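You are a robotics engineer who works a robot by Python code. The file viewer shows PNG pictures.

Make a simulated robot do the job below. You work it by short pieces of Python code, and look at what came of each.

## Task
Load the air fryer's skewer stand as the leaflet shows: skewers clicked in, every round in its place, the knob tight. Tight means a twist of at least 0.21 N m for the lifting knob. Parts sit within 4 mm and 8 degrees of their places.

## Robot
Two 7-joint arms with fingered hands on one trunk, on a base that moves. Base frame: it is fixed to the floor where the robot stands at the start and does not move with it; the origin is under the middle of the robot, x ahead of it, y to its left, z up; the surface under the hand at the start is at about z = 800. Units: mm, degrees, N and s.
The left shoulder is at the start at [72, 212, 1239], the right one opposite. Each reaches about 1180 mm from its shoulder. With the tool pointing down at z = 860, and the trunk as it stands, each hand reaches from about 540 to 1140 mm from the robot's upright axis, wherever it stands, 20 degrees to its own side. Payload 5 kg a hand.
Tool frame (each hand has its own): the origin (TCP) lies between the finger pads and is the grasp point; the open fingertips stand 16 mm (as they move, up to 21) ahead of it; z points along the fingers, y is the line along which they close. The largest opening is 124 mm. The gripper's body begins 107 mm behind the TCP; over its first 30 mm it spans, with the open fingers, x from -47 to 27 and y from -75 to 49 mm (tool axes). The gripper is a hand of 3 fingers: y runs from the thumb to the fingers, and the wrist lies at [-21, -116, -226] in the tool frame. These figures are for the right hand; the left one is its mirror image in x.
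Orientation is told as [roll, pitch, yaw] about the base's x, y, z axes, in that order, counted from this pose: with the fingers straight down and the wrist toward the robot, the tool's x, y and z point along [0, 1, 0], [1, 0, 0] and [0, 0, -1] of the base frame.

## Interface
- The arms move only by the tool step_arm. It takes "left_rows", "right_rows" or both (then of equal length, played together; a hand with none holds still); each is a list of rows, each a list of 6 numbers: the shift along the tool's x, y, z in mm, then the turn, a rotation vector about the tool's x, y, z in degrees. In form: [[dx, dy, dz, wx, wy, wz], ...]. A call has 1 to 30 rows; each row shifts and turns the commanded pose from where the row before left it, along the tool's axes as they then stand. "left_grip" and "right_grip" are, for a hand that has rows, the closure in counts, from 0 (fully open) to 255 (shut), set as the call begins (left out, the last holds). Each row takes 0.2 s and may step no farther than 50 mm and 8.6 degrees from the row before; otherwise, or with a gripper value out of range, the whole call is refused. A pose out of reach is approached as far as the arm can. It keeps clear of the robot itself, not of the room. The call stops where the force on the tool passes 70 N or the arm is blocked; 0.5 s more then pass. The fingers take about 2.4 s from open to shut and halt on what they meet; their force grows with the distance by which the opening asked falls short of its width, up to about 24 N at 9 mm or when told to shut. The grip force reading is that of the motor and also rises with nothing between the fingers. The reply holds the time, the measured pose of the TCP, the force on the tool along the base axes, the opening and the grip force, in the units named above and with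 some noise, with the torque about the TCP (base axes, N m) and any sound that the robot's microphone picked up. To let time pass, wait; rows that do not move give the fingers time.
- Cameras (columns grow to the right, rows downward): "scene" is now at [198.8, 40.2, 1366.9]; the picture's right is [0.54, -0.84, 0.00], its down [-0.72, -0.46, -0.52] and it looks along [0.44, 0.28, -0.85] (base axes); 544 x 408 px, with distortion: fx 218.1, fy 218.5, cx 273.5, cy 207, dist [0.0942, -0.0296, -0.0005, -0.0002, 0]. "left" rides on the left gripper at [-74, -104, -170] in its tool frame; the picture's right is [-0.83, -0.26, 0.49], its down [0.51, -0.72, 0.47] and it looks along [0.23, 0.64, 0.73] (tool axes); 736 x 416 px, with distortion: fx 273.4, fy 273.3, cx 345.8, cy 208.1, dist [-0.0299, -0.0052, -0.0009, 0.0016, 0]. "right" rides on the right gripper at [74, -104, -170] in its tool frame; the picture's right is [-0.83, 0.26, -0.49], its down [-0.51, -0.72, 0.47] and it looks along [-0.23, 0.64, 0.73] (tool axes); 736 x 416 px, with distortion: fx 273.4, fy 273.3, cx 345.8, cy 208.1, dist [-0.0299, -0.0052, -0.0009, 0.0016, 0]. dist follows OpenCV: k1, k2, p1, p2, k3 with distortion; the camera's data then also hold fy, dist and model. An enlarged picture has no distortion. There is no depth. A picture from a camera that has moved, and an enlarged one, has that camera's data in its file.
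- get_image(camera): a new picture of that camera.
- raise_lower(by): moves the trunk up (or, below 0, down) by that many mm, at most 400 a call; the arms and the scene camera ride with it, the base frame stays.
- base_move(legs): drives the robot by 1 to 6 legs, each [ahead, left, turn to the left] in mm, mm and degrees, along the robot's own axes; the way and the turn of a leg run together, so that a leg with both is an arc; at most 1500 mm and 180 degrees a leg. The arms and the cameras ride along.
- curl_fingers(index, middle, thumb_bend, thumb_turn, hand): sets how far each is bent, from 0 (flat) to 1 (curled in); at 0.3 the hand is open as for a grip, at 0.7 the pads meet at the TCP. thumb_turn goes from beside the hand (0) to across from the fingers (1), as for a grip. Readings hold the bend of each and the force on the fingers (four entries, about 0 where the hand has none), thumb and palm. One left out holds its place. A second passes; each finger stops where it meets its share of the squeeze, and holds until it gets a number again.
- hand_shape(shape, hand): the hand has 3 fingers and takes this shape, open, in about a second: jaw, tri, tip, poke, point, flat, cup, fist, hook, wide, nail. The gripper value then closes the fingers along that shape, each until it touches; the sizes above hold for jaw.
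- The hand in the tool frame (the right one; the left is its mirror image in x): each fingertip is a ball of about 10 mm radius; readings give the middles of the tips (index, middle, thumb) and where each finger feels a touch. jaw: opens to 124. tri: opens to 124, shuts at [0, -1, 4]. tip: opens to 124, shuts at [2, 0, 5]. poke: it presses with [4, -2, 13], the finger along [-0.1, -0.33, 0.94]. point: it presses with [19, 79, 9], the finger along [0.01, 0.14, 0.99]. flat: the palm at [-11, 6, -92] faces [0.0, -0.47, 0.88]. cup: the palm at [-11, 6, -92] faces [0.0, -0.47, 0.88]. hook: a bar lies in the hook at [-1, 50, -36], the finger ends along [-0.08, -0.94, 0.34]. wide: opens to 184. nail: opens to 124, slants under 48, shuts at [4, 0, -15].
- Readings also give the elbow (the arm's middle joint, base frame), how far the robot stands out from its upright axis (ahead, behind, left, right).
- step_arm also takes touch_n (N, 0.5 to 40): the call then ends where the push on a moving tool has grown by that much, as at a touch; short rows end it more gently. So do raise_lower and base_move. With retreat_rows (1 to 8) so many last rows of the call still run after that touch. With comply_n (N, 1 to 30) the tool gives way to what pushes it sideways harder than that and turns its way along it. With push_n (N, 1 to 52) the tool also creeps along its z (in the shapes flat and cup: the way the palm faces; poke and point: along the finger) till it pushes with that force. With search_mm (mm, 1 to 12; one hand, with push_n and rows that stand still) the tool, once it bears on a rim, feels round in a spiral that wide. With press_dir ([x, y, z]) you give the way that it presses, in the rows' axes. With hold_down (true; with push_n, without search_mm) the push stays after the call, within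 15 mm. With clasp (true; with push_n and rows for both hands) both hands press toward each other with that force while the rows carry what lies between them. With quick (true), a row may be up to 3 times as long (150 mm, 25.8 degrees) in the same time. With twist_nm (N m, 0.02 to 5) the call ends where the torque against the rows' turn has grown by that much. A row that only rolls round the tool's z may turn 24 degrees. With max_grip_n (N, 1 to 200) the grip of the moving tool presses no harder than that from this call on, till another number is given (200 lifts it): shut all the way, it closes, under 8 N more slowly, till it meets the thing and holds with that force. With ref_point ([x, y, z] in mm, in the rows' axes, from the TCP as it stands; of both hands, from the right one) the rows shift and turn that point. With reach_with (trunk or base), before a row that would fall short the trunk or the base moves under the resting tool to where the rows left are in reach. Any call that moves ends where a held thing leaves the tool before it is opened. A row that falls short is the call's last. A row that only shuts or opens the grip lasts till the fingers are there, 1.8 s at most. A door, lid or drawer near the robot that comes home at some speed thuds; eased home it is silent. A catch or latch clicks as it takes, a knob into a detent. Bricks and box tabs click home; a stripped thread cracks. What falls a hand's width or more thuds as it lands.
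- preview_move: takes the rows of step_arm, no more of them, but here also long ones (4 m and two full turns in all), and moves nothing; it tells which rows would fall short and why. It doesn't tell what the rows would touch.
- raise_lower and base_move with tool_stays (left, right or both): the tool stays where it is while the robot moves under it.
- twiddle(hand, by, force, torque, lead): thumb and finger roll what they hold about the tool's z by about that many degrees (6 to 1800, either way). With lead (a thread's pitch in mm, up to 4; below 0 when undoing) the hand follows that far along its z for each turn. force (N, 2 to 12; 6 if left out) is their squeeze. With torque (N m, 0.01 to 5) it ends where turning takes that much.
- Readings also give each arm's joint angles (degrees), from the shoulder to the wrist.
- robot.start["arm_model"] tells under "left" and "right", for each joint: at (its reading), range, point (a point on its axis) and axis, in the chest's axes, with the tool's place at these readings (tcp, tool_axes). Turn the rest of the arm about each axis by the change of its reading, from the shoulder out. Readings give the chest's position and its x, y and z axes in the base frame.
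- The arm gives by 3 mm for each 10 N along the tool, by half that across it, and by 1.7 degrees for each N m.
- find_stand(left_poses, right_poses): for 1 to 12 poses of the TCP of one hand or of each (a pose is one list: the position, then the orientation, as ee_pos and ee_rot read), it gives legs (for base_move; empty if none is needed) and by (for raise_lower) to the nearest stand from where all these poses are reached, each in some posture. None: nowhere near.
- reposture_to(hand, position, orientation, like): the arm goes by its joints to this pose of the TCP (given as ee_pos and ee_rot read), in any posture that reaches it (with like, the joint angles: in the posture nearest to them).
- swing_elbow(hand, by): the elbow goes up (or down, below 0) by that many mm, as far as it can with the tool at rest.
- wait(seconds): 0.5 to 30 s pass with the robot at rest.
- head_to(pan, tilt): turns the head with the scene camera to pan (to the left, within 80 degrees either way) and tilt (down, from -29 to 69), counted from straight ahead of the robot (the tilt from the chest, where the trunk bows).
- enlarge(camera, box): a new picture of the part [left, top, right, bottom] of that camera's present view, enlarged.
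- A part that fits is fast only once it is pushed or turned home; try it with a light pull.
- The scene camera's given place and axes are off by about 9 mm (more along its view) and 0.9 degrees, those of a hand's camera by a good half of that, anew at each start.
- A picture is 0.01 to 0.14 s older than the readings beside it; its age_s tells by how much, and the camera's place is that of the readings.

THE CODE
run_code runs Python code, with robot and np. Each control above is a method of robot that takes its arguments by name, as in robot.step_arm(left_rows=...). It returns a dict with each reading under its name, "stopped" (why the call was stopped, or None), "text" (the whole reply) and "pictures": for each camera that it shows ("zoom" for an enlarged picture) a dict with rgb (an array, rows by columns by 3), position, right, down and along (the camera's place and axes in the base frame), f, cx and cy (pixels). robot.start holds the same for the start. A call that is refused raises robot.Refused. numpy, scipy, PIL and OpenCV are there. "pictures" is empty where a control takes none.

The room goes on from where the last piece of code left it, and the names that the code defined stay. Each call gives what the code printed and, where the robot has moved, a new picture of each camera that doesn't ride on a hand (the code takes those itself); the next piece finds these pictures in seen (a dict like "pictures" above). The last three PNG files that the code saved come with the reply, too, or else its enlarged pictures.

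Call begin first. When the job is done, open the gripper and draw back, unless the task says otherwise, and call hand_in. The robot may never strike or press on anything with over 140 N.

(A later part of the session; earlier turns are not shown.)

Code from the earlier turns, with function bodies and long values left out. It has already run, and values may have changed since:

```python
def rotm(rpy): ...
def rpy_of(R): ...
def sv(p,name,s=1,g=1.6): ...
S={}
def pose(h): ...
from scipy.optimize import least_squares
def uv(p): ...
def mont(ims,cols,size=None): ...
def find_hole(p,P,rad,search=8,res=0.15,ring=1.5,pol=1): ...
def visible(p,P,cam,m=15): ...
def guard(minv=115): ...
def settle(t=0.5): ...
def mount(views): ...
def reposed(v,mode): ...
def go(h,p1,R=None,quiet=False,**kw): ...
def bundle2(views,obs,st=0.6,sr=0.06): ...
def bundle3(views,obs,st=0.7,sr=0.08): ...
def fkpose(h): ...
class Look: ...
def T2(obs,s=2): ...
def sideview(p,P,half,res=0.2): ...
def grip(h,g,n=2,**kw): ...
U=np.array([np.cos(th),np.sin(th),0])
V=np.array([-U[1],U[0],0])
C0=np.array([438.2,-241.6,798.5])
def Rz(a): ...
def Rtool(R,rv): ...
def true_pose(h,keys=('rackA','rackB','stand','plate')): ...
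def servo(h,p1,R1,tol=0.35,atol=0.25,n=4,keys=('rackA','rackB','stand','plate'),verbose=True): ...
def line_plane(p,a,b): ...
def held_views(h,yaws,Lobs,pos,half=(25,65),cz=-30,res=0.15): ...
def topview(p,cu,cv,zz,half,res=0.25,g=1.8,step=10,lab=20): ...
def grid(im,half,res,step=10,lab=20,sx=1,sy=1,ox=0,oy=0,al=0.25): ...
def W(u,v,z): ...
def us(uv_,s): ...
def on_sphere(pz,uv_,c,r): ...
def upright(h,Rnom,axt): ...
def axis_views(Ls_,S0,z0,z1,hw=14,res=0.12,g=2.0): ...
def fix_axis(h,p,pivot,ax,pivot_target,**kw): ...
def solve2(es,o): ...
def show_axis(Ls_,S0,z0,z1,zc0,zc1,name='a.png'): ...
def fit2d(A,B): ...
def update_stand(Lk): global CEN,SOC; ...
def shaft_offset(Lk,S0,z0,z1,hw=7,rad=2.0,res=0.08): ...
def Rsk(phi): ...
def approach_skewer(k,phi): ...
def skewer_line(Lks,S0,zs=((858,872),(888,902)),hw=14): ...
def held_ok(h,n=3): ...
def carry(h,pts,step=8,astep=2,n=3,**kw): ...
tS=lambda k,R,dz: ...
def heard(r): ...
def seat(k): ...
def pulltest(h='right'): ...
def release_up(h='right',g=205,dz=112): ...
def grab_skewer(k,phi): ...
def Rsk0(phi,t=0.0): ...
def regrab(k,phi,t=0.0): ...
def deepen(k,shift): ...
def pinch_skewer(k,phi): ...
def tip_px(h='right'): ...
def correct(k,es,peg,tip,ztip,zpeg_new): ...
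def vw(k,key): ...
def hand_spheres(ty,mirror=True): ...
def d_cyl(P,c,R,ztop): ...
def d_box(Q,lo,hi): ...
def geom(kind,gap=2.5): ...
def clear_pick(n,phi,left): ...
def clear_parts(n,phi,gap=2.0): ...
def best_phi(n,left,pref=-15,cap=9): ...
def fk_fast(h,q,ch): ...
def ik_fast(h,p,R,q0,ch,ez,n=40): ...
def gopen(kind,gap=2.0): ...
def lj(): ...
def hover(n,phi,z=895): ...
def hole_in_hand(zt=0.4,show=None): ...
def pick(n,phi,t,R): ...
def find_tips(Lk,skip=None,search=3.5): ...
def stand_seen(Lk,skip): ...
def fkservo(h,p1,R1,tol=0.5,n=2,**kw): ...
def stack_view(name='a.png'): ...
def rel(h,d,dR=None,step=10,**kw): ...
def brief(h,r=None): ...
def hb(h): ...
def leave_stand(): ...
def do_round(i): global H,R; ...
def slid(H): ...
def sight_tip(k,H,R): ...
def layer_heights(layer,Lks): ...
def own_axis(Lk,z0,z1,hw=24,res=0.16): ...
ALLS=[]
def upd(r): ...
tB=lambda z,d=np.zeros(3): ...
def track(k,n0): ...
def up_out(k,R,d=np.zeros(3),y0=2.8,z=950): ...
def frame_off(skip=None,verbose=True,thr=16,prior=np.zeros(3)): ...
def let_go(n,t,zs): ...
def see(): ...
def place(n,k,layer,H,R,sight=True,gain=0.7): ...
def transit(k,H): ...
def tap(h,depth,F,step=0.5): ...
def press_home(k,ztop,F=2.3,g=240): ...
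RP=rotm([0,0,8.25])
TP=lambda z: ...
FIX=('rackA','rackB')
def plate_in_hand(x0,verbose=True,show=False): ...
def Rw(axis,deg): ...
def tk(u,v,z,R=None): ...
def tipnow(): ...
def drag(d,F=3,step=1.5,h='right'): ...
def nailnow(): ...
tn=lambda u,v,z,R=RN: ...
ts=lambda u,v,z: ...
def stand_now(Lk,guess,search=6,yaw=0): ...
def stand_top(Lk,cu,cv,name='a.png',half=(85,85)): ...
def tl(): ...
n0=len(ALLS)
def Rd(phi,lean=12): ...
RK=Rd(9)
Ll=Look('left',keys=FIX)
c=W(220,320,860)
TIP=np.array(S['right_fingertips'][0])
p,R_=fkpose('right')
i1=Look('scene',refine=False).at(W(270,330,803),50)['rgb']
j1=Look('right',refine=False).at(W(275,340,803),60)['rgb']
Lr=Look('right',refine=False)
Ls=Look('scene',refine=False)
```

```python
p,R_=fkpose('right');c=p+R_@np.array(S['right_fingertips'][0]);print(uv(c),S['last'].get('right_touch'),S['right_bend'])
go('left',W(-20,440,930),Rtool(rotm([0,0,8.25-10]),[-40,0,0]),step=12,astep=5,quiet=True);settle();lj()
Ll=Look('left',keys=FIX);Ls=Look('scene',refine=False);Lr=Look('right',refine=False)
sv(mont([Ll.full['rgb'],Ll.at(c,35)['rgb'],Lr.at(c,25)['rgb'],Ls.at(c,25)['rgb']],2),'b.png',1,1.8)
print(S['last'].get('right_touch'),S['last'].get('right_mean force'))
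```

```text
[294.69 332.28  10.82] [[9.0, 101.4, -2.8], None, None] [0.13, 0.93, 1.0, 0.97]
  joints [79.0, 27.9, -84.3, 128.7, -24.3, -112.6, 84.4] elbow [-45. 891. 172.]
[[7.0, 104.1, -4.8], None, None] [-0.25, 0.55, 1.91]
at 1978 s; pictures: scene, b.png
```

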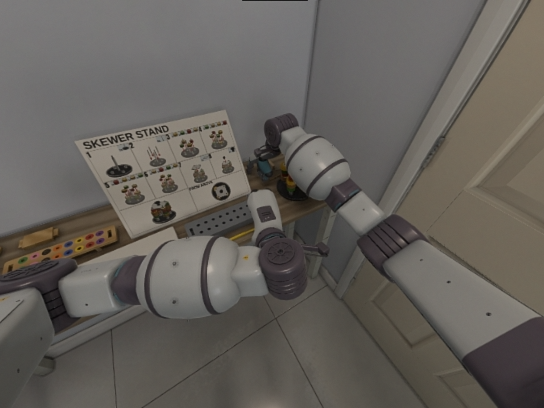

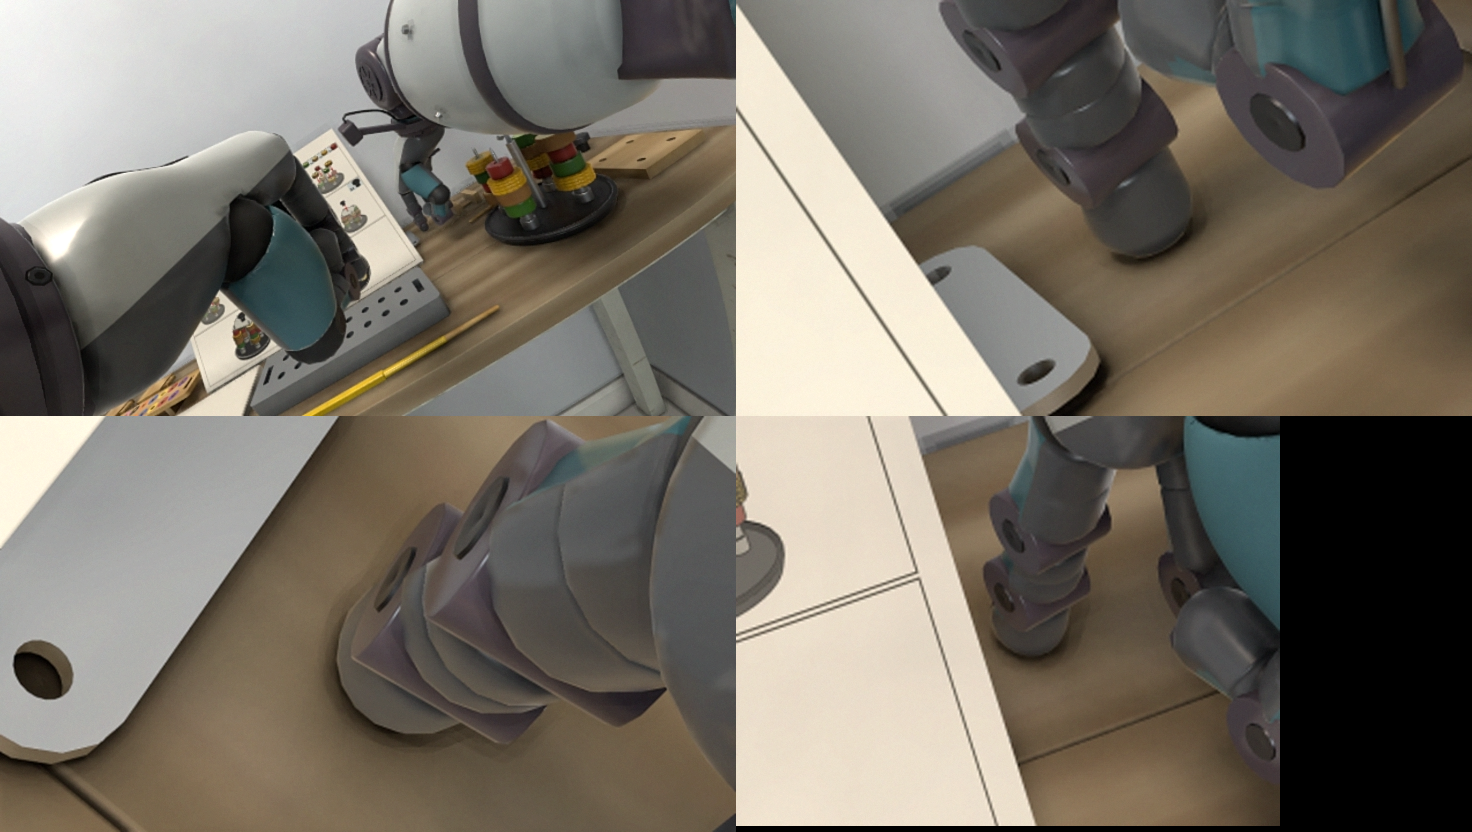

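```python
def ftest(dirs,F=4):
    r=upd(robot.step_arm(right_rows=[[0]*6]*4,push_n=F,press_dir=list(pose('right')[1].T@np.array([0,0,-1.]))))
    for d in dirs:
        r=rel('right',d,step=10,quiet=True);F_=np.array(r['right_wrist_force']);settle();Fm=np.array(S['last']['right_mean force'])
        print('move',uv(C0+d)[:2].round(0),'F(U,V,z)',np.round([F_@U,F_@V,F_[2]],1),'mean',np.round([Fm@U,Fm@V,Fm[2]],2),S['last'].get('right_touch'),tipnow().round(1))
ftest([-V*5,V*5,-U*5,U*5,-V*5])
print(S['right_fingertips'][0])
```

```text
move [-0. -5.] F(U,V,z) [0.1 0.3 0.5] mean [ 0.21 -0.06  1.29] [[8.1, 107.3, -9.0], None, None] [297.8 327.7   7.7]
move [0. 5.] F(U,V,z) [ 1.3 -1.7  6.1] mean [ 0.49 -2.19  5.96] [[12.7, 100.5, -4.1], None, None] [299.4 333.4  11.7]
move [-5. -0.] F(U,V,z) [ 1.9 -0.9  4.9] mean [ 1.76 -0.45  5.53] [[14.6, 101.9, -4.2], None, None] [294.1 334.1  10.5]
move [5. 0.] F(U,V,z) [-1.  -2.   7.8] mean [-1.54 -1.31  6.8 ] [[13.9, 98.5, -3.0], None, None] [299.4 332.5  10.8]
move [-0. -5.] F(U,V,z) [-1.3  0.9  7.2] mean [-1.37  1.11  7.24] [[15.5, 99.3, -2.5], None, None] [299.5 330.5  10.9]
[16.2, 97.7, -10.2]
at 1985 s; pictures: scene
```

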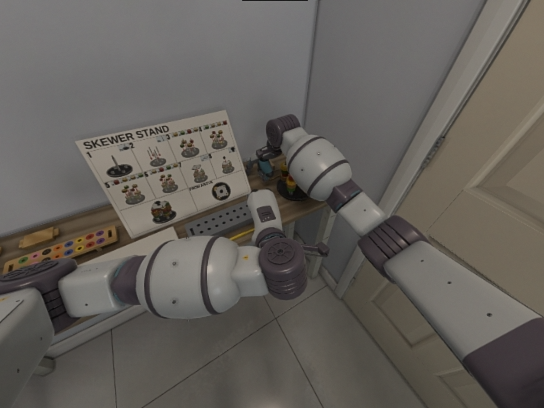

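```python
rel('right',[0,0,8],step=2,quiet=True);settle(1);print(S['right_fingertips'][0],S['right_bend'])
Lr=Look('right',refine=False);z=Lr.at(W(297,350,806),55);sv(topview(z,297,350,806.3,(50,60),0.2,g=1.6,step=5,lab=20),'a.png',g=1)
rel('right',-V*8,step=3,quiet=True)
r=rel('right',[0,0,-12],step=0.8,touch_n=1.5,quiet=True)
def st(tag=''):
    r=S['last'];F_=np.array(r.get('right_mean force') or r['right_wrist_force']);print(tag,tipnow().round(1),'F',np.round([F_@U,F_@V,F_[2]],1),'tip',S['right_fingertips'][0],'b',S['right_bend'][0],'f',S['right_finger forces'][0],(r.get('right_touch') or [None])[0])
def prow(d,F,n=1,pad=2):
    Ra=pose('right')[1];row=list(Ra.T@(np.array(d,float)/n))+[0,0,0]
    return upd(robot.step_arm(right_rows=[row]*n+[[0]*6]*pad,push_n=F,press_dir=list(Ra.T@np.array([0,0,-1.]))))
prow([0,0,0],2.5,pad=5);st('push')
for i in range(6): prow(-V*3,2.5,n=2);st(i)
```

```text
[15.8, 96.8, -10.1] [0.15, 0.93, 1.0, 0.97]
  right t 1989.6 [592.4, 77.6, 819.1] [0.0, 11.7, 17.4] F [-0.6, -0.3, 1.1] stop stopped in row 4 (right hand): the force on the tool changed by as muc 
push [298.1 320.8  11.3] F [-0.3  0.1  2. ] tip [14.8, 97.4, -10.0] b 0.15 f 2.3 [14.8, 98.6, -2.3]
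0 [297.8 318.9  10.3] F [-0.5  0.8  2.2] tip [14.8, 97.4, -10.0] b 0.15 f 2.2 [15.1, 99.2, -2.0]
1 [298.3 314.8  11.1] F [-0.1  0.7  2.9] tip [14.8, 97.4, -10.0] b 0.15 f 2.3 [14.9, 98.8, -2.2]
2 [298.6 311.2  11. ] F [-0.1  0.3  2.2] tip [14.8, 97.4, -10.0] b 0.15 f 2.1 [14.9, 99.1, -1.3]
3 [298.3 308.6  10. ] F [0.4 1.3 2.7] tip [16.3, 98.4, -10.6] b 0.15 f 2.4 [16.2, 99.3, -1.9]
4 [298.5 306.3  10.8] F [0.2 0.9 2.9] tip [15.2, 98.6, -9.7] b 0.15 f 2.6 [15.6, 98.8, -2.0]
5 [298.2 303.1   9.8] F [0.2 0.9 2.5] tip [15.2, 98.6, -9.7] b 0.15 f 2.5 [14.7, 98.5, -2.1]
at 1997 s; pictures: scene, a.png
```

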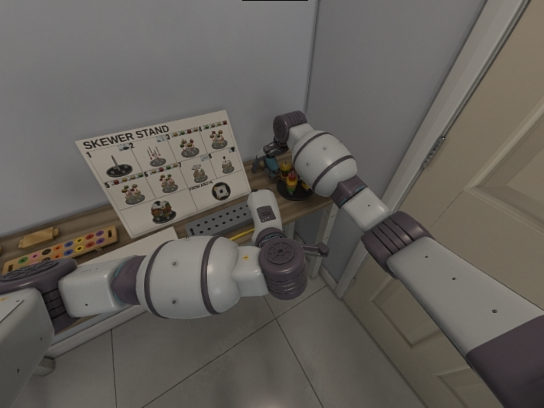

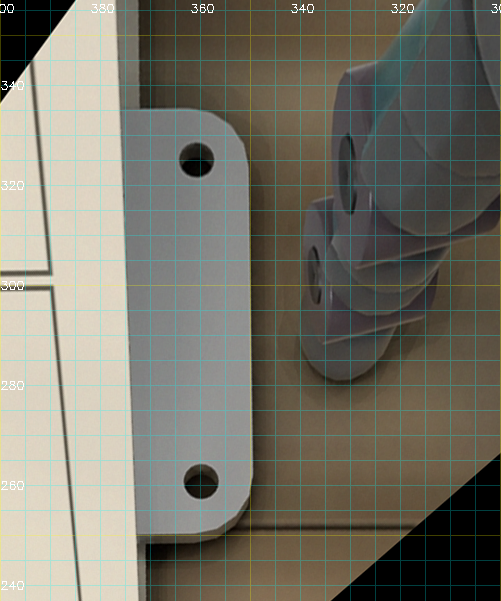

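```python
rel('right',[0,0,18],step=3,quiet=True);settle();TIP=np.array(S['right_fingertips'][0]);print(TIP)
RK=Rd(15)
r=go('right',tk(322,335,830),RK,step=4,astep=1.5,quiet=True,touch_n=3);settle();print(tipnow())
def holes2(Lk,Pa,Pb,search=7,pitch=65.0):
    out=[]
    for P in (Pa,Pb):
        X,r_,q,w=find_hole(Lk.at(P,14),P,3.5,search);out.append(X);print('  hole',uv(X).round(1),round(r_,2),round(q,2))
    cam=Lk.full['position'];s=pitch/np.linalg.norm(out[0]-out[1]);out=[cam+(X-cam)*s for X in out];print('  scaled',[uv(X).round(1) for X in out]);return out
Lr=Look('right',refine=False);Hf,Hb=holes2(Lr,W(262,359,805),W(327,359,805))
sv(Lr.at(W(297,350,806),60)['rgb'],'b.png',1.3,1.7)
```

```text
[15.1 96.7 -8.6]
[321.92 333.09  30.25]
  hole [262.3 358.9   6.5] 3.55 1.0
  hole [327.3 359.8   6.5] 3.54 1.0
  scaled [array([262.3, 358.9,   6.4]), array([327.3, 359.8,   6.4])]
at 2002 s; pictures: scene, b.png
```

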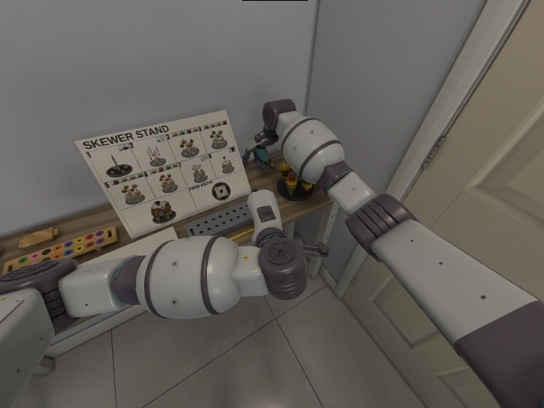

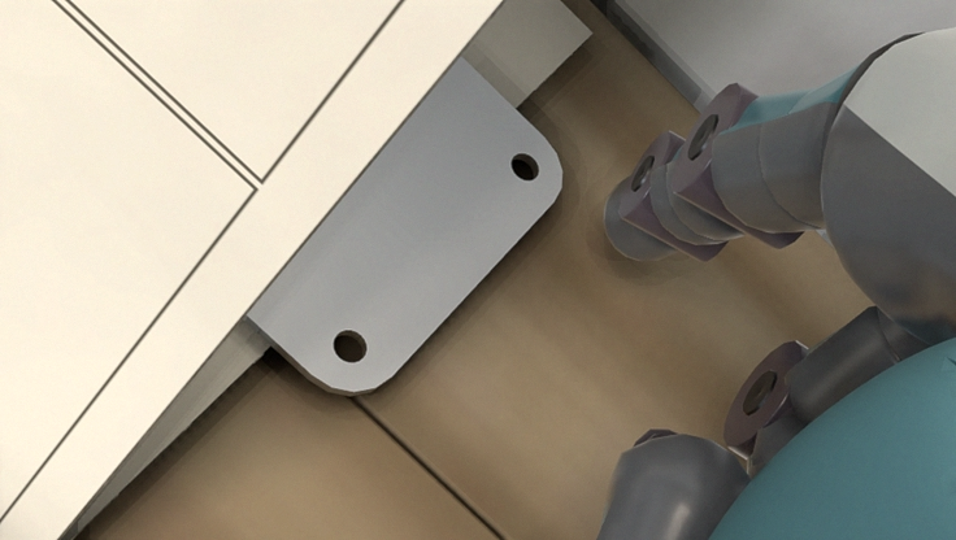

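```python
def tipw():
    p,R_=fkpose('right');return p+R_@np.array(S['right_fingertips'][0])
r=rel('right',np.r_[Hb[:2],823]+V*1.0-tipw(),step=3,touch_n=3,quiet=True);settle();print(uv(tipw()))
v=np.r_[Hb[:2],0]+V*1.0-tipw();v[2]=-4;v[:2]*=0.7;rel('right',v,step=1.5,touch_n=2,quiet=True)
r=rel('right',[0,0,-9],step=0.7,touch_n=1.5,quiet=True)
prow([0,0,0],3,pad=6);st('push');print(uv(tipw()))
j1=Look('right',refine=False).at(W(305,355,805),50)['rgb']
for i in range(3): prow(-V*3,3,n=2);st(i)
Lr=Look('right',refine=False)
sv(mont([j1,Lr.at(W(305,355,805),50)['rgb']],2),'b.png',1,1.7)
X,r_,q,w=find_hole(Lr.at(Hf,16),Hf,3.5,8);print(uv(X),q)
```

```text
[327.71 360.82  25.42]
push [326.1 361.8  11.5] F [-0.  -0.2  1.5] tip [14.6, 96.8, -9.7] b 0.15 f 2.3 [15.9, 99.6, -2.1]
[326.54 361.42  12.56]
0 [326.6 358.8  12. ] F [0.1 0.1 2.2] tip [14.6, 96.8, -9.7] b 0.15 f 3.1 [14.1, 99.3, -1.6]
1 [326.3 356.2  11. ] F [-0.3 -0.2  2.1] tip [14.6, 96.8, -9.7] b 0.15 f 2.8 [14.1, 98.3, -2.9]
2 [326.4 352.6  10.2] F [-0.2  0.3  3. ] tip [15.5, 98.0, -10.8] b 0.15 f 3.5 [14.1, 98.2, -3.4]
[261.23 357.08   6.44] 1.0
at 2015 s; pictures: scene, b.png
```

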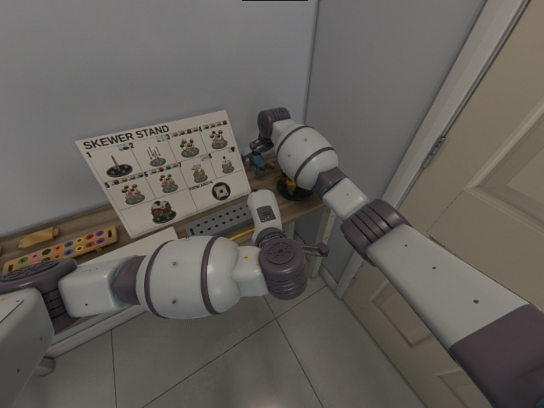

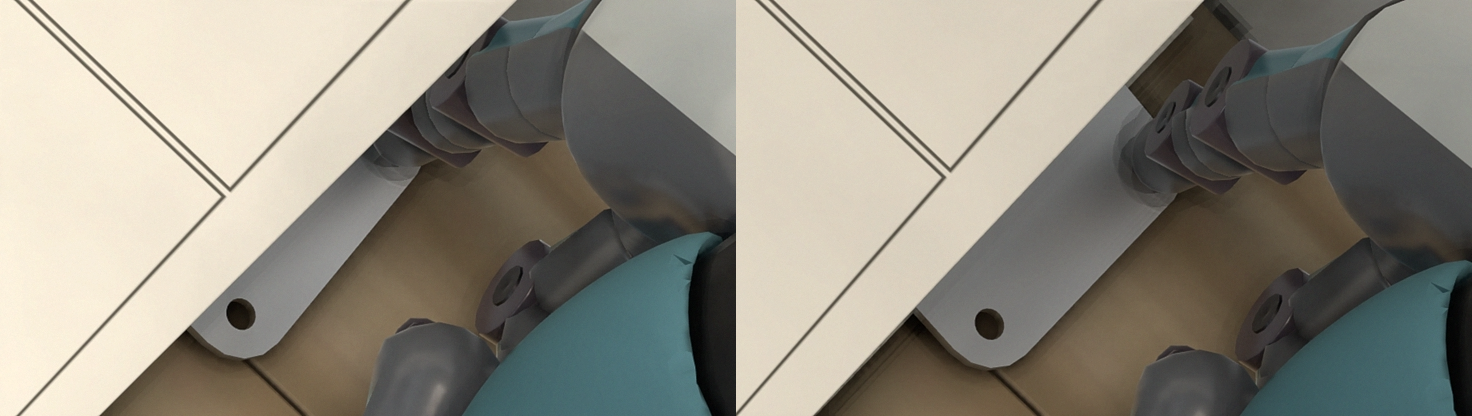

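```python
for i in range(3): prow(-V*5,3,n=3);st(i)
Lr=Look('right',refine=False);z=Lr.at(W(297,350,806),65);sv(topview(z,297,350,803.5,(60,65),0.2,g=1.6,step=5,lab=20),'a.png',g=1);print(uv(tipw()))
```

```text
0 [326.2 346.5   9.8] F [-0.2  0.5  3. ] tip [15.5, 98.0, -10.8] b 0.15 f 3.0 [14.2, 98.8, -2.8]
1 [326.2 343.8  10.8] F [0.  0.8 2.6] tip [15.5, 98.0, -10.8] b 0.15 f 2.9 [14.7, 98.5, -2.6]
2 [325.9 339.1  10.4] F [-0.5  0.7  2.5] tip [15.5, 98.0, -10.8] b 0.15 f 2.9 [14.6, 98.6, -2.7]
[327.45 339.96  12.26]
at 2021 s; pictures: scene, a.png
```

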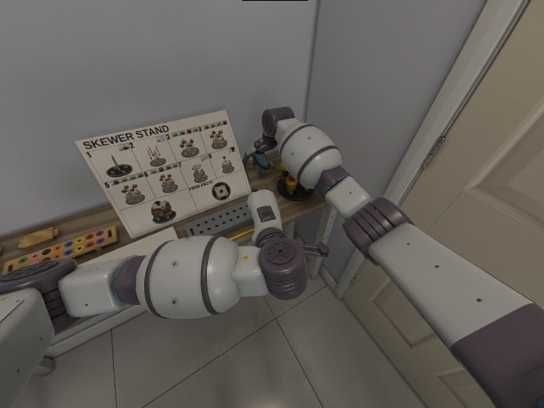

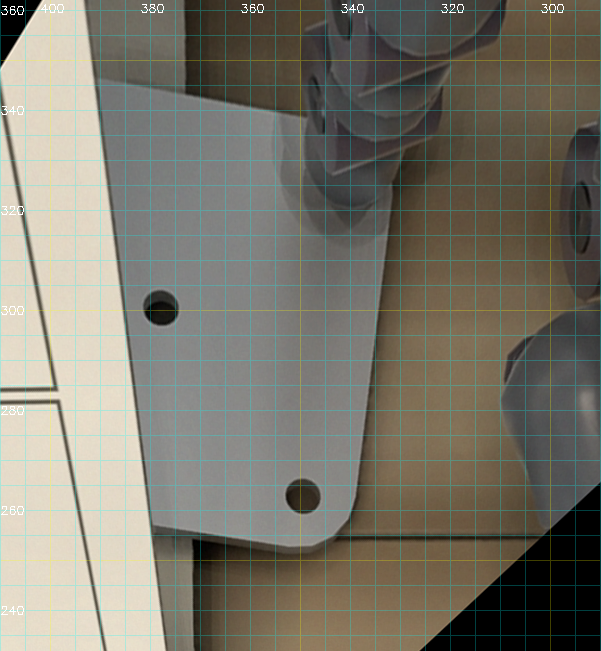

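```python
def hook(P,phi,F=3,left=0.7):
    """seat the fingertip in the hole near P"""
    global RK,TIP
    rel('right',[0,0,max(2,826-tipw()[2])],step=3,quiet=True);settle();TIP=np.array(S['right_fingertips'][0]);RK=Rd(phi)
    u,v,_=uv(P);r=go('right',tk(u,v-14,827),RK,step=5,astep=2,quiet=True,touch_n=3);assert not r['stopped'];settle()
    Lk=Look('right',refine=False);X,r_,q,w=find_hole(Lk.at(P,14),P,3.5,6);print('  hole',uv(X).round(1),round(r_,2),round(q,2));assert q>0.6
    T=np.r_[X[:2],0]+V*left
    r=rel('right',T+[0,0,X[2]+17]-tipw(),step=3,touch_n=3,quiet=True);settle()
    v=T-tipw();v[2]=-3;v[:2]*=0.7;rel('right',v,step=1.5,touch_n=2,quiet=True)
    r=rel('right',[0,0,-8],step=0.7,touch_n=1.5,quiet=True);prow([0,0,0],F,pad=5);st('push')
def pull(d,dphi=0,F=3,step=1.8):
    p0,Ra=pose('right');d=np.array(d,float);n=min(28,max(2,int(np.ceil(np.linalg.norm(d)/step))));rows=[];R_=Ra.copy()
    dR=Rw([0,0,1],dphi/n)
    for i in range(n):
        rows.append(list(R_.T@(d/n))+list(R_.T@np.array([0,0,dphi/n])));R_=dR@R_
    r=upd(robot.step_arm(right_rows=rows+[[0]*6]*2,push_n=F,press_dir=list(Ra.T@np.array([0,0,-1.])),ref_point=list(TIP)));st('pull '+(r['stopped'] or ''))
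def ptop(cu,cv,zz=802.5,half=(70,70),name='a.png'):
    Lk=Look('right',refine=False);z=Lk.at(W(cu,cv,zz),max(half)*1.1);sv(topview(z,cu,cv,zz,half,0.22,g=1.6,step=5,lab=20),name,g=1);return Lk
n0=len(ALLS)
hook(W(262.7,349.5,803.8),2)
pull(-V*15,-4);pull(-V*20,-6)
Lr=ptop(290,335);print(ALLS[n0:])
Ll=Look('left',refine=False);sv(Ll.at(W(160,280,880),150)['rgb'],'b.png',1,1.5)
```

```text
hole [263.6 346.4   5.3] 3.57 1.0
  right t 2032.6 [557.1, 110.1, 822.6] [0.2, 11.8, 10.3] F [0.5, -0.3, 0.6] stop stopped in row 12 (right hand): the force on the tool changed by as mu 
push [263.  346.7  11.2] F [-0.4 -0.1  2.1] tip [15.2, 97.8, -9.5] b 0.16 f 2.7 [16.2, 99.6, -2.8]
pull  [263.1 332.5  10.6] F [-0.5  0.5  3. ] tip [14.6, 98.6, -10.4] b 0.15 f 2.5 [15.4, 99.5, -2.3]
pull  [262.9 312.1   9.4] F [0.1 1.1 2.6] tip [14.6, 98.6, -10.4] b 0.15 f 3.2 [14.0, 100.3, -2.3]
[]
at 2040 s; pictures: scene, a.png, b.png
```

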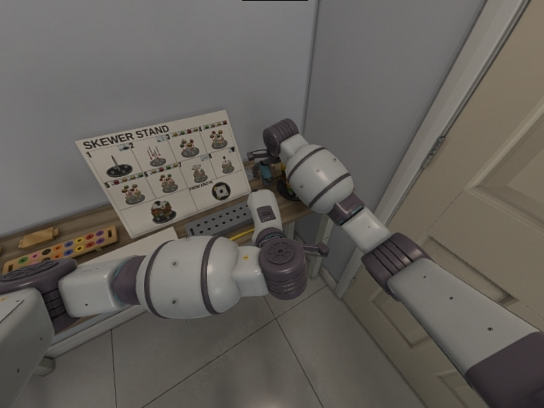

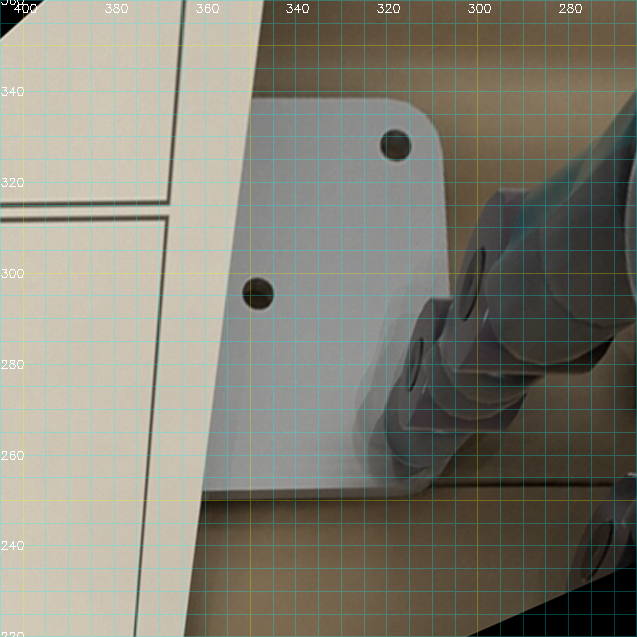

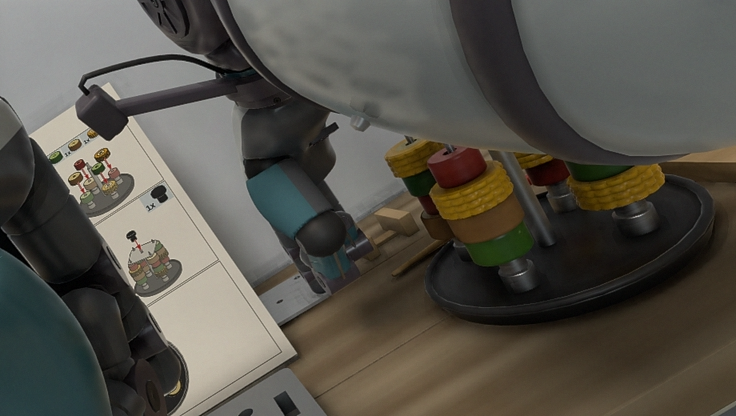

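```python
RLO=Rtool(rotm([0,0,8.25-50]),[-30,0,0]);r=go('left',W(-20,640,960),RLO,step=15,astep=4,quiet=True);lj()
hook(W(295.5,347,803),3)
pull(-V*26-U*6,-5)
pull(-U*45,-2)
Lr=ptop(240,322,801.8,(75,75));print(ALLS[n0:],uv(tipw()))
```

```text
left t 2041.6 [342.6, 287.1, 944.5] [1.2, -35.0, -22.6] F [0.1, -0.4, -0.7] stop  ['left hand out of reach, approached as far as the arm can: row 8 (row 8: joint 4 at its end (1 is at the should']
  joints [76.5, 52.7, -79.1, 143.9, -13.5, -84.9, 81.0] elbow [ -62. 1087.  237.]
  hole [295.1 349.    4.5] 3.55 1.0
  right t 2051.6 [586.4, 113.7, 824.6] [0.0, 11.8, 11.2] F [0.1, -0.2, 0.5] stop stopped in row 11 (right hand): the force on the tool changed by as mu 
push [294.5 350.9  14.1] F [-0.3 -0.   1.8] tip [13.7, 97.3, -10.1] b 0.15 f 2.3 [16.7, 98.3, -2.3]
pull  [287.9 324.8  10.6] F [0.  0.6 2.4] tip [15.4, 97.4, -9.2] b 0.15 f 2.3 [13.9, 98.2, -2.4]
pull  [242.5 325.7  11.4] F [ 0.8 -0.   2.4] tip [15.1, 98.8, -10.9] b 0.14 f 2.9 [15.2, 100.1, -3.1]
[] [244.56 325.17  13.08]
at 2062 s; pictures: scene, a.png
```

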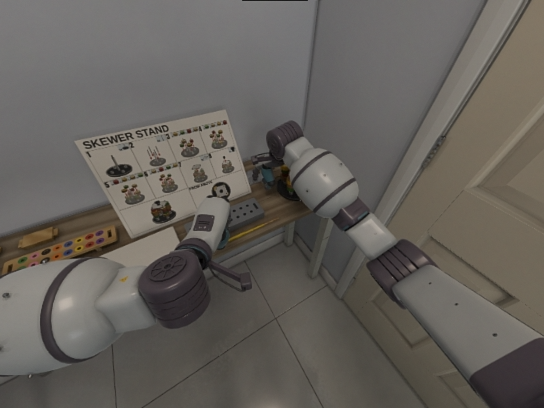

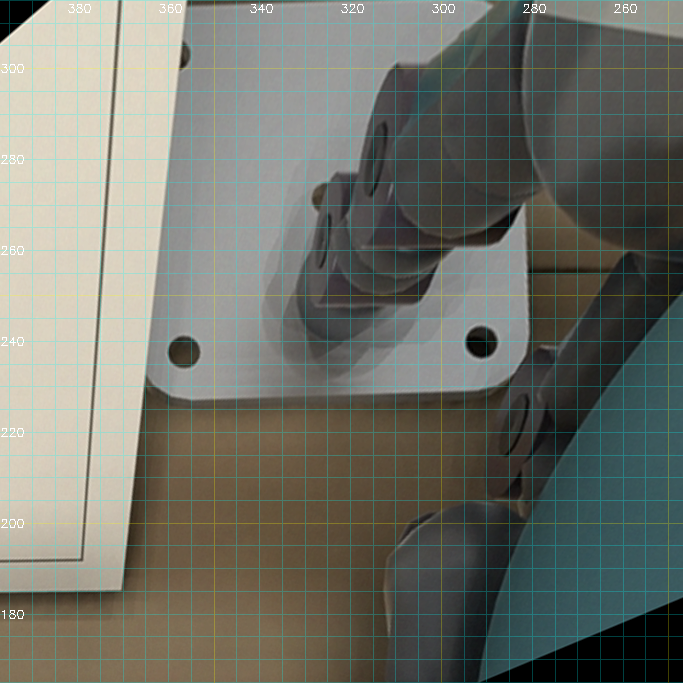

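```python
rel('right',[0,0,30],step=5,quiet=True);rel('right',-V*25+[0,0,170],step=15,quiet=True)
go('right',W(200,260,1040),RP,step=15,astep=4,quiet=True)
upd(robot.hand_shape(shape='tri',hand='right'));grip('right',62,n=4,max_grip_n=200);settle(1);print(S['right_fingertips'],ALLS[n0:])
PL=W(271,325,801.8);PY=1.8
def plate_world(P,yaw,Lk=None,search=5,verbose=True):
    Lk=Lk or Look('right',refine=False);Rp=rotm([0,0,8.25+yaw]);ob=[]
    for Q in np.array([[32.5,-32.5,0],[32.5,32.5,0],[0,0,0],[-32.5,32.5,0],[-32.5,-32.5,0]]):
        c=P+Rp@Q
        if not visible(Lk.full,c,Lk.cam,6): continue
        try: X,r_,q,w=find_hole(Lk.at(c,14),c,3.5,search)
        except Exception: continue
        if q>0.6 and abs(r_-3.5)<0.35 and w>0.5: ob.append((Q,X))
    if len(ob)<2: print('  plate: holes',len(ob));return None,None
    f=lambda x:np.ravel([(np.r_[x[:2],P[2]]+rotm([0,0,8.25+x[2]])@Q-X)[:2] for Q,X in ob])
    o=least_squares(f,np.r_[P[:2],yaw],loss='soft_l1');Pn=np.r_[o.x[:2],P[2]]
    if verbose: print('  plate',uv(Pn)[:2].round(1),'yaw %.1f'%o.x[2],'n',len(ob),'res %.2f'%np.abs(o.fun).max())
    return Pn,o.x[2]
RC=rotm([0,0,8.25+PY])
r=go('right',W(272,305,950),RC,step=12,quiet=True);r=go('right',W(272,324,845),RC,step=8,quiet=True,touch_n=3);settle()
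PL,PY=plate_world(PL,PY);print(uv(fkpose('right')[0]),uv(S['right_elbow']))
Lr=Look('right',refine=False);sv(Lr.full['rgb'],'b.png',1.3,1.5)
```

```text
[[12.2, 56.5, 5.0], [-12.4, 56.9, 5.9], [0.2, -57.4, 3.4]] []
  plate [271.  323.9] yaw 1.8 n 3 res 0.28
[273.03 323.23  46.35] [-276.88  283.56  175.  ]
at 2079 s; pictures: scene, b.png
```

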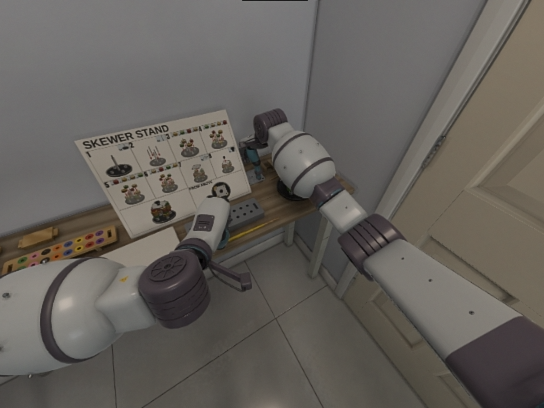

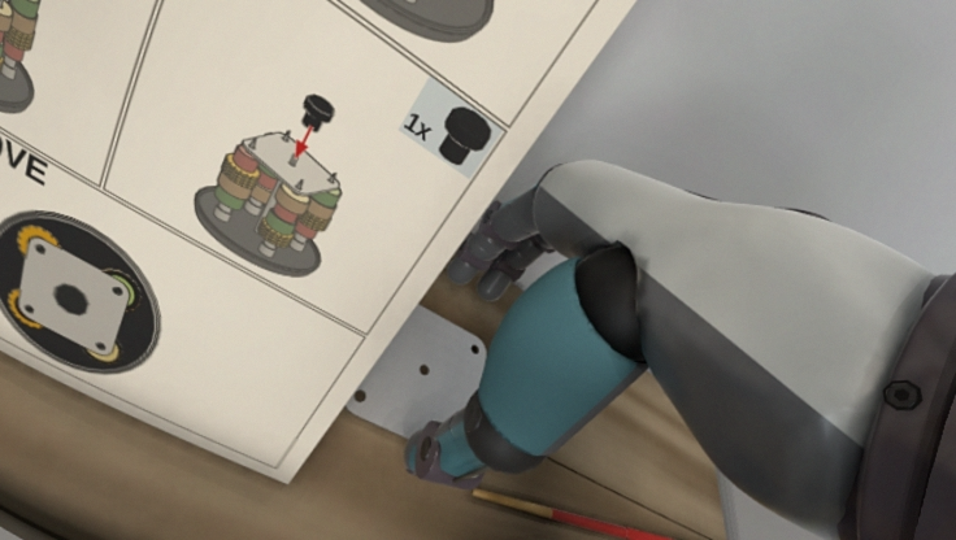

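```python
r=rel('right',np.r_[PL[:2],824]-fkpose('right')[0],step=3,touch_n=3,quiet=True)
r=rel('right',[0,0,-11],step=0.7,touch_n=2.5);settle();hb('right');print(uv(fkpose('right')[0]),S['last'].get('right_mean force'))
grip('right',92,max_grip_n=3);settle();hb('right');print(S['right_fingertips'],S['last'].get('right_mean force'))
def slide(dist,dphi=0,step=2.5,F=7):
    """move along the hand's -y by dist while turning by dphi"""
    n=min(30,max(2,int(np.ceil(max(dist/step,abs(dphi)/1.2)))))
    r=upd(robot.step_arm(right_rows=[[0,-dist/n,0,0,0,-dphi/n]]*n,touch_n=F));settle()
    p,R_=fkpose('right');F_=np.array(S['last']['right_mean force']);print('  hand',uv(p).round(1),'phi %.1f'%(rpy_of(R_)[2]-8.25),'F',np.round([F_@U,F_@V,F_[2]],1),r['stopped'] or '');hb('right')
    return plate_world(np.r_[p[:2],801.8],rpy_of(R_)[2]-8.25)
P_,Y_=slide(25,-1.5);P_,Y_=slide(40,0)
Lr=ptop(190,322,801.8,(80,90))
```

```text
right t 2084.7 [659.9, 118.3, 816.2] [0.0, -0.4, 9.8] F [0.7, -0.2, 1.6] stop stopped in row 15 (right hand): the force on the tool changed by as mu 
  w 91.9 ff 0.0 f [0.1, 2.1, 0.0] touch [None, [-18.0, 56.9, 16.4], None]
[270.51 323.4   17.87] [-0.3, -0.87, 1.79]
  w 77.1 ff 0.0 f [0.1, 1.6, 0.2] touch [None, [-18.7, 50.5, 15.5], None]
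[[12.0, 50.4, 4.6], [-11.3, 49.8, 5.1], [0.3, -48.0, 3.1]] [-0.57, -0.26, 2.01]
  hand [270.6 325.4  17.8] phi 1.7 F [ 0.4 -0.   1.3] stopped in row 1 (right hand): the held thing left the tool; the commanded pose is now the measured one
  w 77.2 ff 0.0 f [0.1, 1.2, 0.1] touch [None, [-18.2, 48.1, 16.2], None]
  plate [271.2 325.1] yaw 1.8 n 2 res 0.09
  hand [231.4 324.4  18.2] phi 1.8 F [1.2 0.4 3.2] 
  w 77.7 ff 0.0 f [0.0, 4.0, 0.0] touch [None, [-12.1, 48.3, 14.9], None]
  plate [237.8 327. ] yaw -1.4 n 2 res 0.05
at 2092 s; pictures: scene, a.png
```

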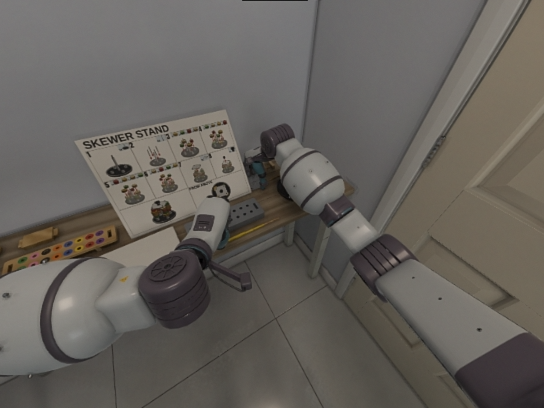

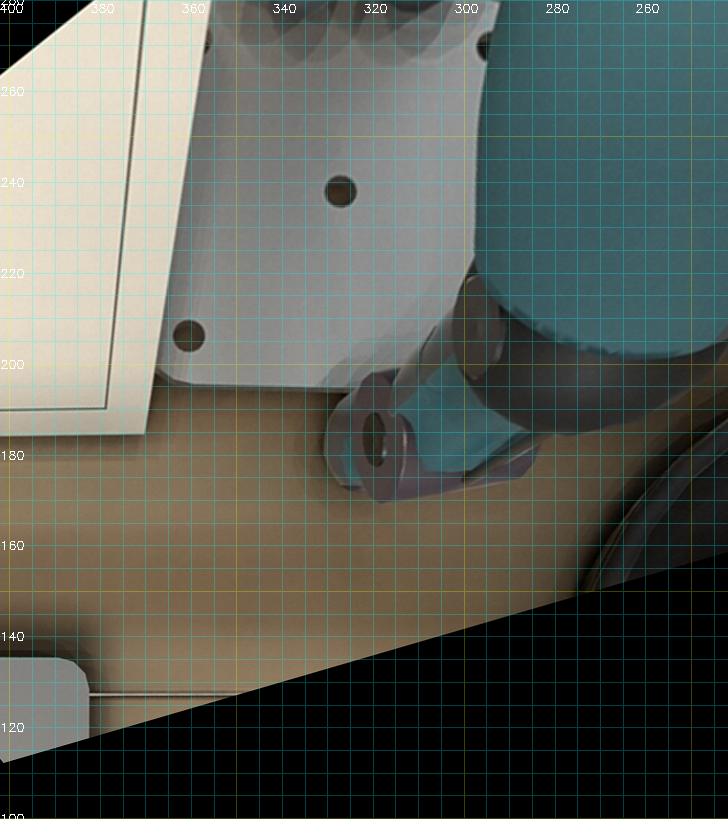

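```python
r=upd(robot.step_arm(right_rows=[[0,1.2,0,0,-1.2,1.2],[0,1.2,0.2,0,-1.2,1.2]]));rel('right',V*2,quiet=True);settle();hb('right')
P_,Y_=slide(35,0);P_,Y_=slide(35,-3)
Lr=ptop(150,322,801.8,(90,90));print(ALLS[n0:])
```

```text
w 83.8 ff 0.1 f [2.3, 0.0, 0.8] touch [[13.7, 48.9, 14.4], None, [5.3, -56.8, 15.6]]
  hand [198.2 325.5  18.2] phi -0.7 F [ 0.4 -0.3  2.7] 
  w 77.0 ff 0.0 f [2.2, 1.4, 0.0] touch [[13.0, 48.3, 12.9], [-6.1, 48.7, 14.4], None]
  plate [204.5 326.2] yaw -2.6 n 3 res 0.22
  hand [162.9 327.9  17.8] phi -3.7 F [0.3 0.  2.6] 
  w 77.7 ff 0.1 f [2.4, 0.2, 0.0] touch [[13.7, 49.3, 12.5], None, None]
  plate [169.6 329.6] yaw -7.9 n 3 res 0.17
[]
at 2102 s; pictures: scene, a.png
```

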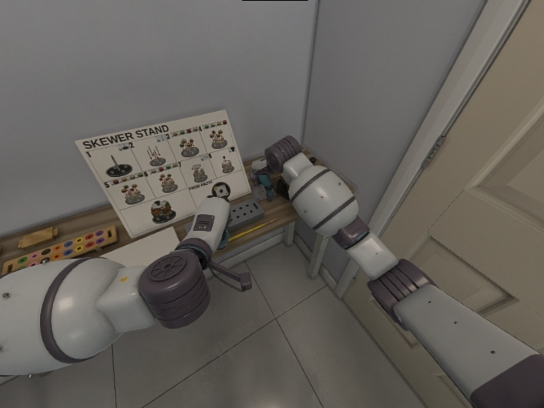

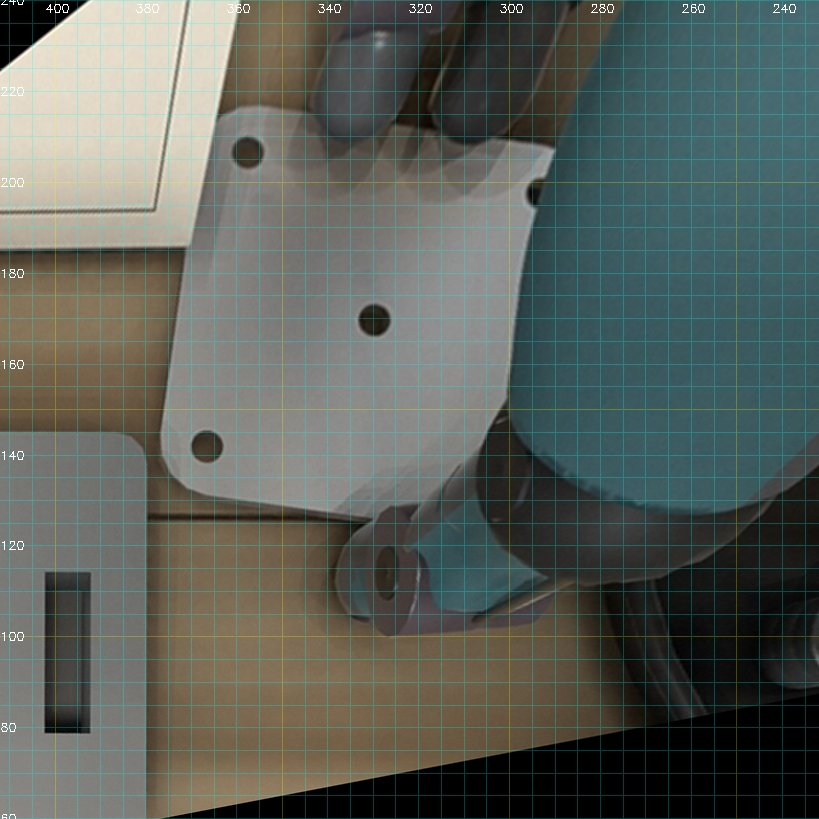

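```python
def sd(pt,u,v,yaw):
    c_,s_=np.cos(np.radians(yaw)),np.sin(np.radians(yaw));d=np.array(pt,float)-[u,v];x=d[...,0]*c_+d[...,1]*s_;y=-d[...,0]*s_+d[...,1]*c_
    q=np.stack([abs(x)-31,abs(y)-31],-1);return np.linalg.norm(np.maximum(q,0),axis=-1)+np.minimum(q.max(-1),0)-12
RACK=np.array([[u,383] for u in range(52,139,4)]);YT=np.array([[19,v] for v in range(347,400,4)]);LEAF=np.array([[u,370] for u in range(184,240,4)])
def clr(u,v,yaw): return np.array([sd([123,205.5],u,v,yaw)-75,sd(RACK,u,v,yaw).min(),sd(YT,u,v,yaw).min()-2,sd(LEAF,u,v,yaw).min()])
def roll_out(x,u,v,yaw,L=20):
    out=[]
    for dphi in x:
        for j in range(4):
            yaw+=dphi/4;u-=L/4*np.cos(np.radians(yaw));v-=L/4*np.sin(np.radians(yaw));out.append((u,v,yaw))
    return np.array(out)
def plan(u,v,yaw,N,L):
    def cost(x):
        P=roll_out(x[:-1],u,v,yaw,x[-1]);C=np.array([clr(*p) for p in P]);C[:,3]+=5
        return np.r_[np.maximum(0,6-C).ravel(),x[:-1]*0.06,(P[-1,0]-15)*1.0,P[-1,2]*0.15]
    o=least_squares(cost,np.r_[np.r_[np.ones(N-2)*6,-15,-15],L]);P=roll_out(o.x[:-1],u,v,yaw,o.x[-1])
    print(o.x.round(1))
    for p in P[3::4]: print(p.round(1),clr(*p).round(1))
    print('min',np.array([clr(*p) for p in P]).min(0).round(1));return o.x
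x=plan(169.6,329.6,-6,8,21)
```

```text
[ -0.5   9.4   1.9  11.5  14.7  -1.9   0.4 -13.1  20.6]
[149.2 331.9  -6.5] [10.5  4.9 86.  -1.2]
[128.6 332.1   2.9] [ 8.2  7.5 63.1 14.5]
[108.1 330.7   4.7] [ 8.   6.9 41.6 35.9]
[ 88.  326.4  16.2] [ 7.9  6.2 16.6 61.4]
[ 69.5 317.6  31. ] [ 5.7 10.9  6.2 82.2]
[ 51.6 307.4  29.1] [  5.7  21.5   5.5 103.1]
[ 33.7 297.3  29.4] [  5.9  31.9   5.5 123.6]
[ 14.6 289.9  16.3] [  7.4  45.1   8.6 142.1]
min [ 4.7  4.9  4.8 -1.3]
at 2102 s; pictures: none, as the robot has not moved
```

```python
def slide(dist,dphi=0,dx=0,step=2.5,F=6):
    n=min(30,max(2,int(np.ceil(max(dist/step,abs(dphi)/1.2)))))
    Ra=pose('right')[1];w=Ra.T@np.array([0,0,dphi/n]);yh=np.array([Ra[0,1],Ra[1,1],0]);yh/=np.linalg.norm(yh);xh=np.cross([0,0,1],yh)
    d=Ra.T@(-yh*dist/n+xh*dx/n)
    r=upd(robot.step_arm(right_rows=[list(d)+list(w)]*n,touch_n=F,ref_point=[0,6.5,0]));settle()
    p,R_=fkpose('right');F_=np.array(S['last']['right_mean force']);print('  hand',uv(p).round(1),'phi %.1f'%(rpy_of(R_)[2]-8.25),'F',np.round([F_@U,F_@V,F_[2]],1),r['stopped'] or '',[S['right_finger forces'][i] for i in (0,1,4)])
    P_,Y_=plate_world(np.r_[(p+R_@[0,6.5,0])[:2],801.8],rpy_of(R_)[2]-8.25,search=7)
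    if P_ is not None: print('   clear',clr(*uv(P_)[:2],Y_).round(1))
    return P_,Y_
for dp in (1,7,3,10):
    P_,Y_=slide(20.5,dp)
    if P_ is None or S['last'].get('stopped'): break
Lr=ptop(80,322,801.8,(90,90));print(ALLS[n0:],uv(S['right_elbow']))
```

```text
hand [142.1 327.7  18.5] phi -2.9 F [ 1.4 -0.1  3.7]  [2.6, 0.5, 1.9]
  plate [150.3 333.4] yaw -13.4 n 2 res 0.13
   clear [12.7  0.3 85.9  0.4]
  hand [121.4 327.6  18.1] phi 4.2 F [ 1.3 -0.2  4.9]  [2.2, 0.4, 3.0]
  plate [128.8 333.4] yaw -4.9 n 2 res 0.09
   clear [10.   4.1 65.5 11.2]
  hand [101.9 325.   17.3] phi 7.4 F [ 1.3 -0.1  3. ]  [3.8, 0.4, 0.0]
  plate [108.3 332.2] yaw -2.6 n 2 res 0.05
   clear [ 7.8  6.5 44.9 32.1]
  hand [ 81.7 320.1  17.9] phi 17.2 F [1.2 0.8 4. ]  [3.7, 0.0, 1.5]
  plate [ 87.5 327.8] yaw 7.9 n 2 res 0.09
   clear [ 8.1  8.3 19.5 58.4]
[] [-436.33  201.29   96.4 ]
at 2113 s; pictures: scene, a.png
```

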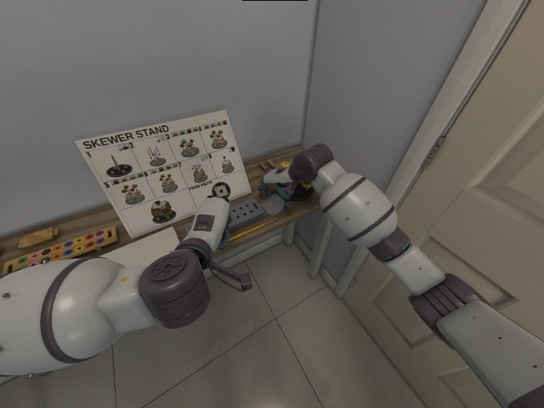

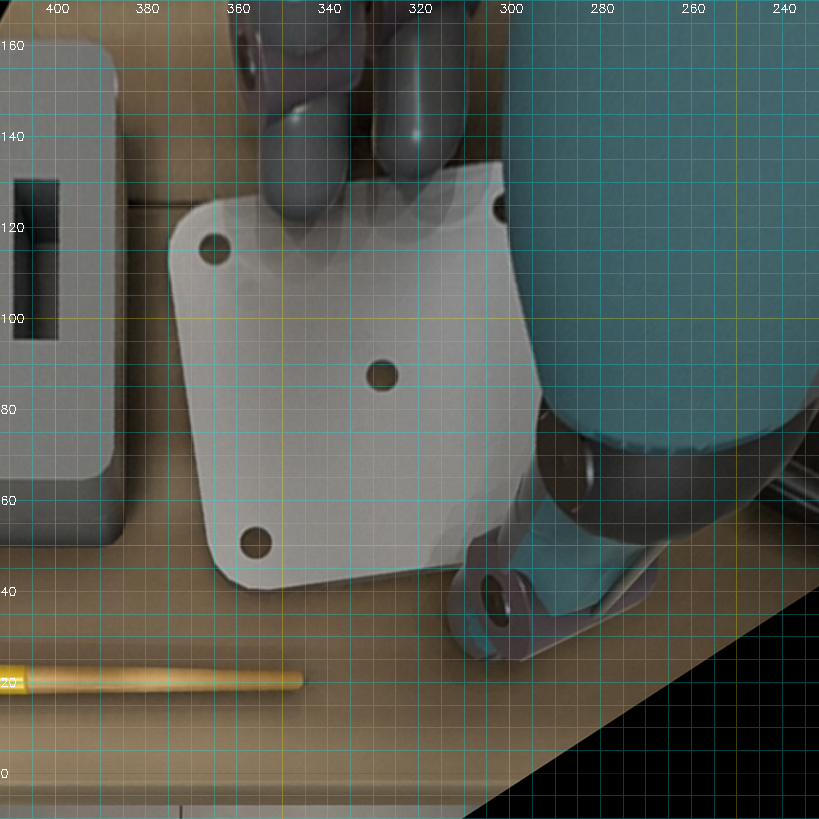

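```python
print(S['right_joint angles'])
if S['right_joint angles'][5]<-100: upd(robot.swing_elbow(hand='right',by=70));print(S['right_joint angles'],uv(S['right_elbow']))
for ds,dp in ((6,10),(8,9),(8,4)):
    P_,Y_=slide(ds,dp)
    if P_ is None or clr(*uv(P_)[:2],Y_).min()<1: break
Lr=ptop(60,315,801.8,(90,90));print(ALLS[n0:],uv(S['right_elbow']),S['right_joint angles'])
```

```text
[63.0, 23.9, -34.6, 97.6, 41.9, -75.3, -5.2]
  hand [ 75.3 314.8  17.3] phi 27.3 F [-0.   1.   5.1]  [2.4, 0.0, 3.5]
  plate [ 77.8 323.1] yaw 15.9 n 2 res 0.01
   clear [ 7.5  9.6  6.7 71.9]
  hand [ 69.9 309.6  17.7] phi 35.3 F [-0.7 -0.2  4.6] stopped in row 8 (right hand): the force on the tool changed by as much as was asked; the commanded pose now lies on the row's line, as far along as the tool got [3.8, 0.0, 1.9]
  plate [ 70.3 317.1] yaw 24.8 n 2 res 0.06
   clear [ 5.4 12.8  3.9 82.4]
  hand [ 64.5 306.1  17.5] phi 38.9 F [1.3 0.7 4.7]  [3.9, 0.0, 1.6]
  plate [ 66.2 315.5] yaw 26.6 n 2 res 0.08
   clear [ 5.8 13.9  4.3 86.8]
[] [-441.05  178.53  117.9 ] [65.6, 27.0, -35.1, 93.2, 59.9, -75.9, -29.4]
at 2121 s; pictures: scene, a.png
```

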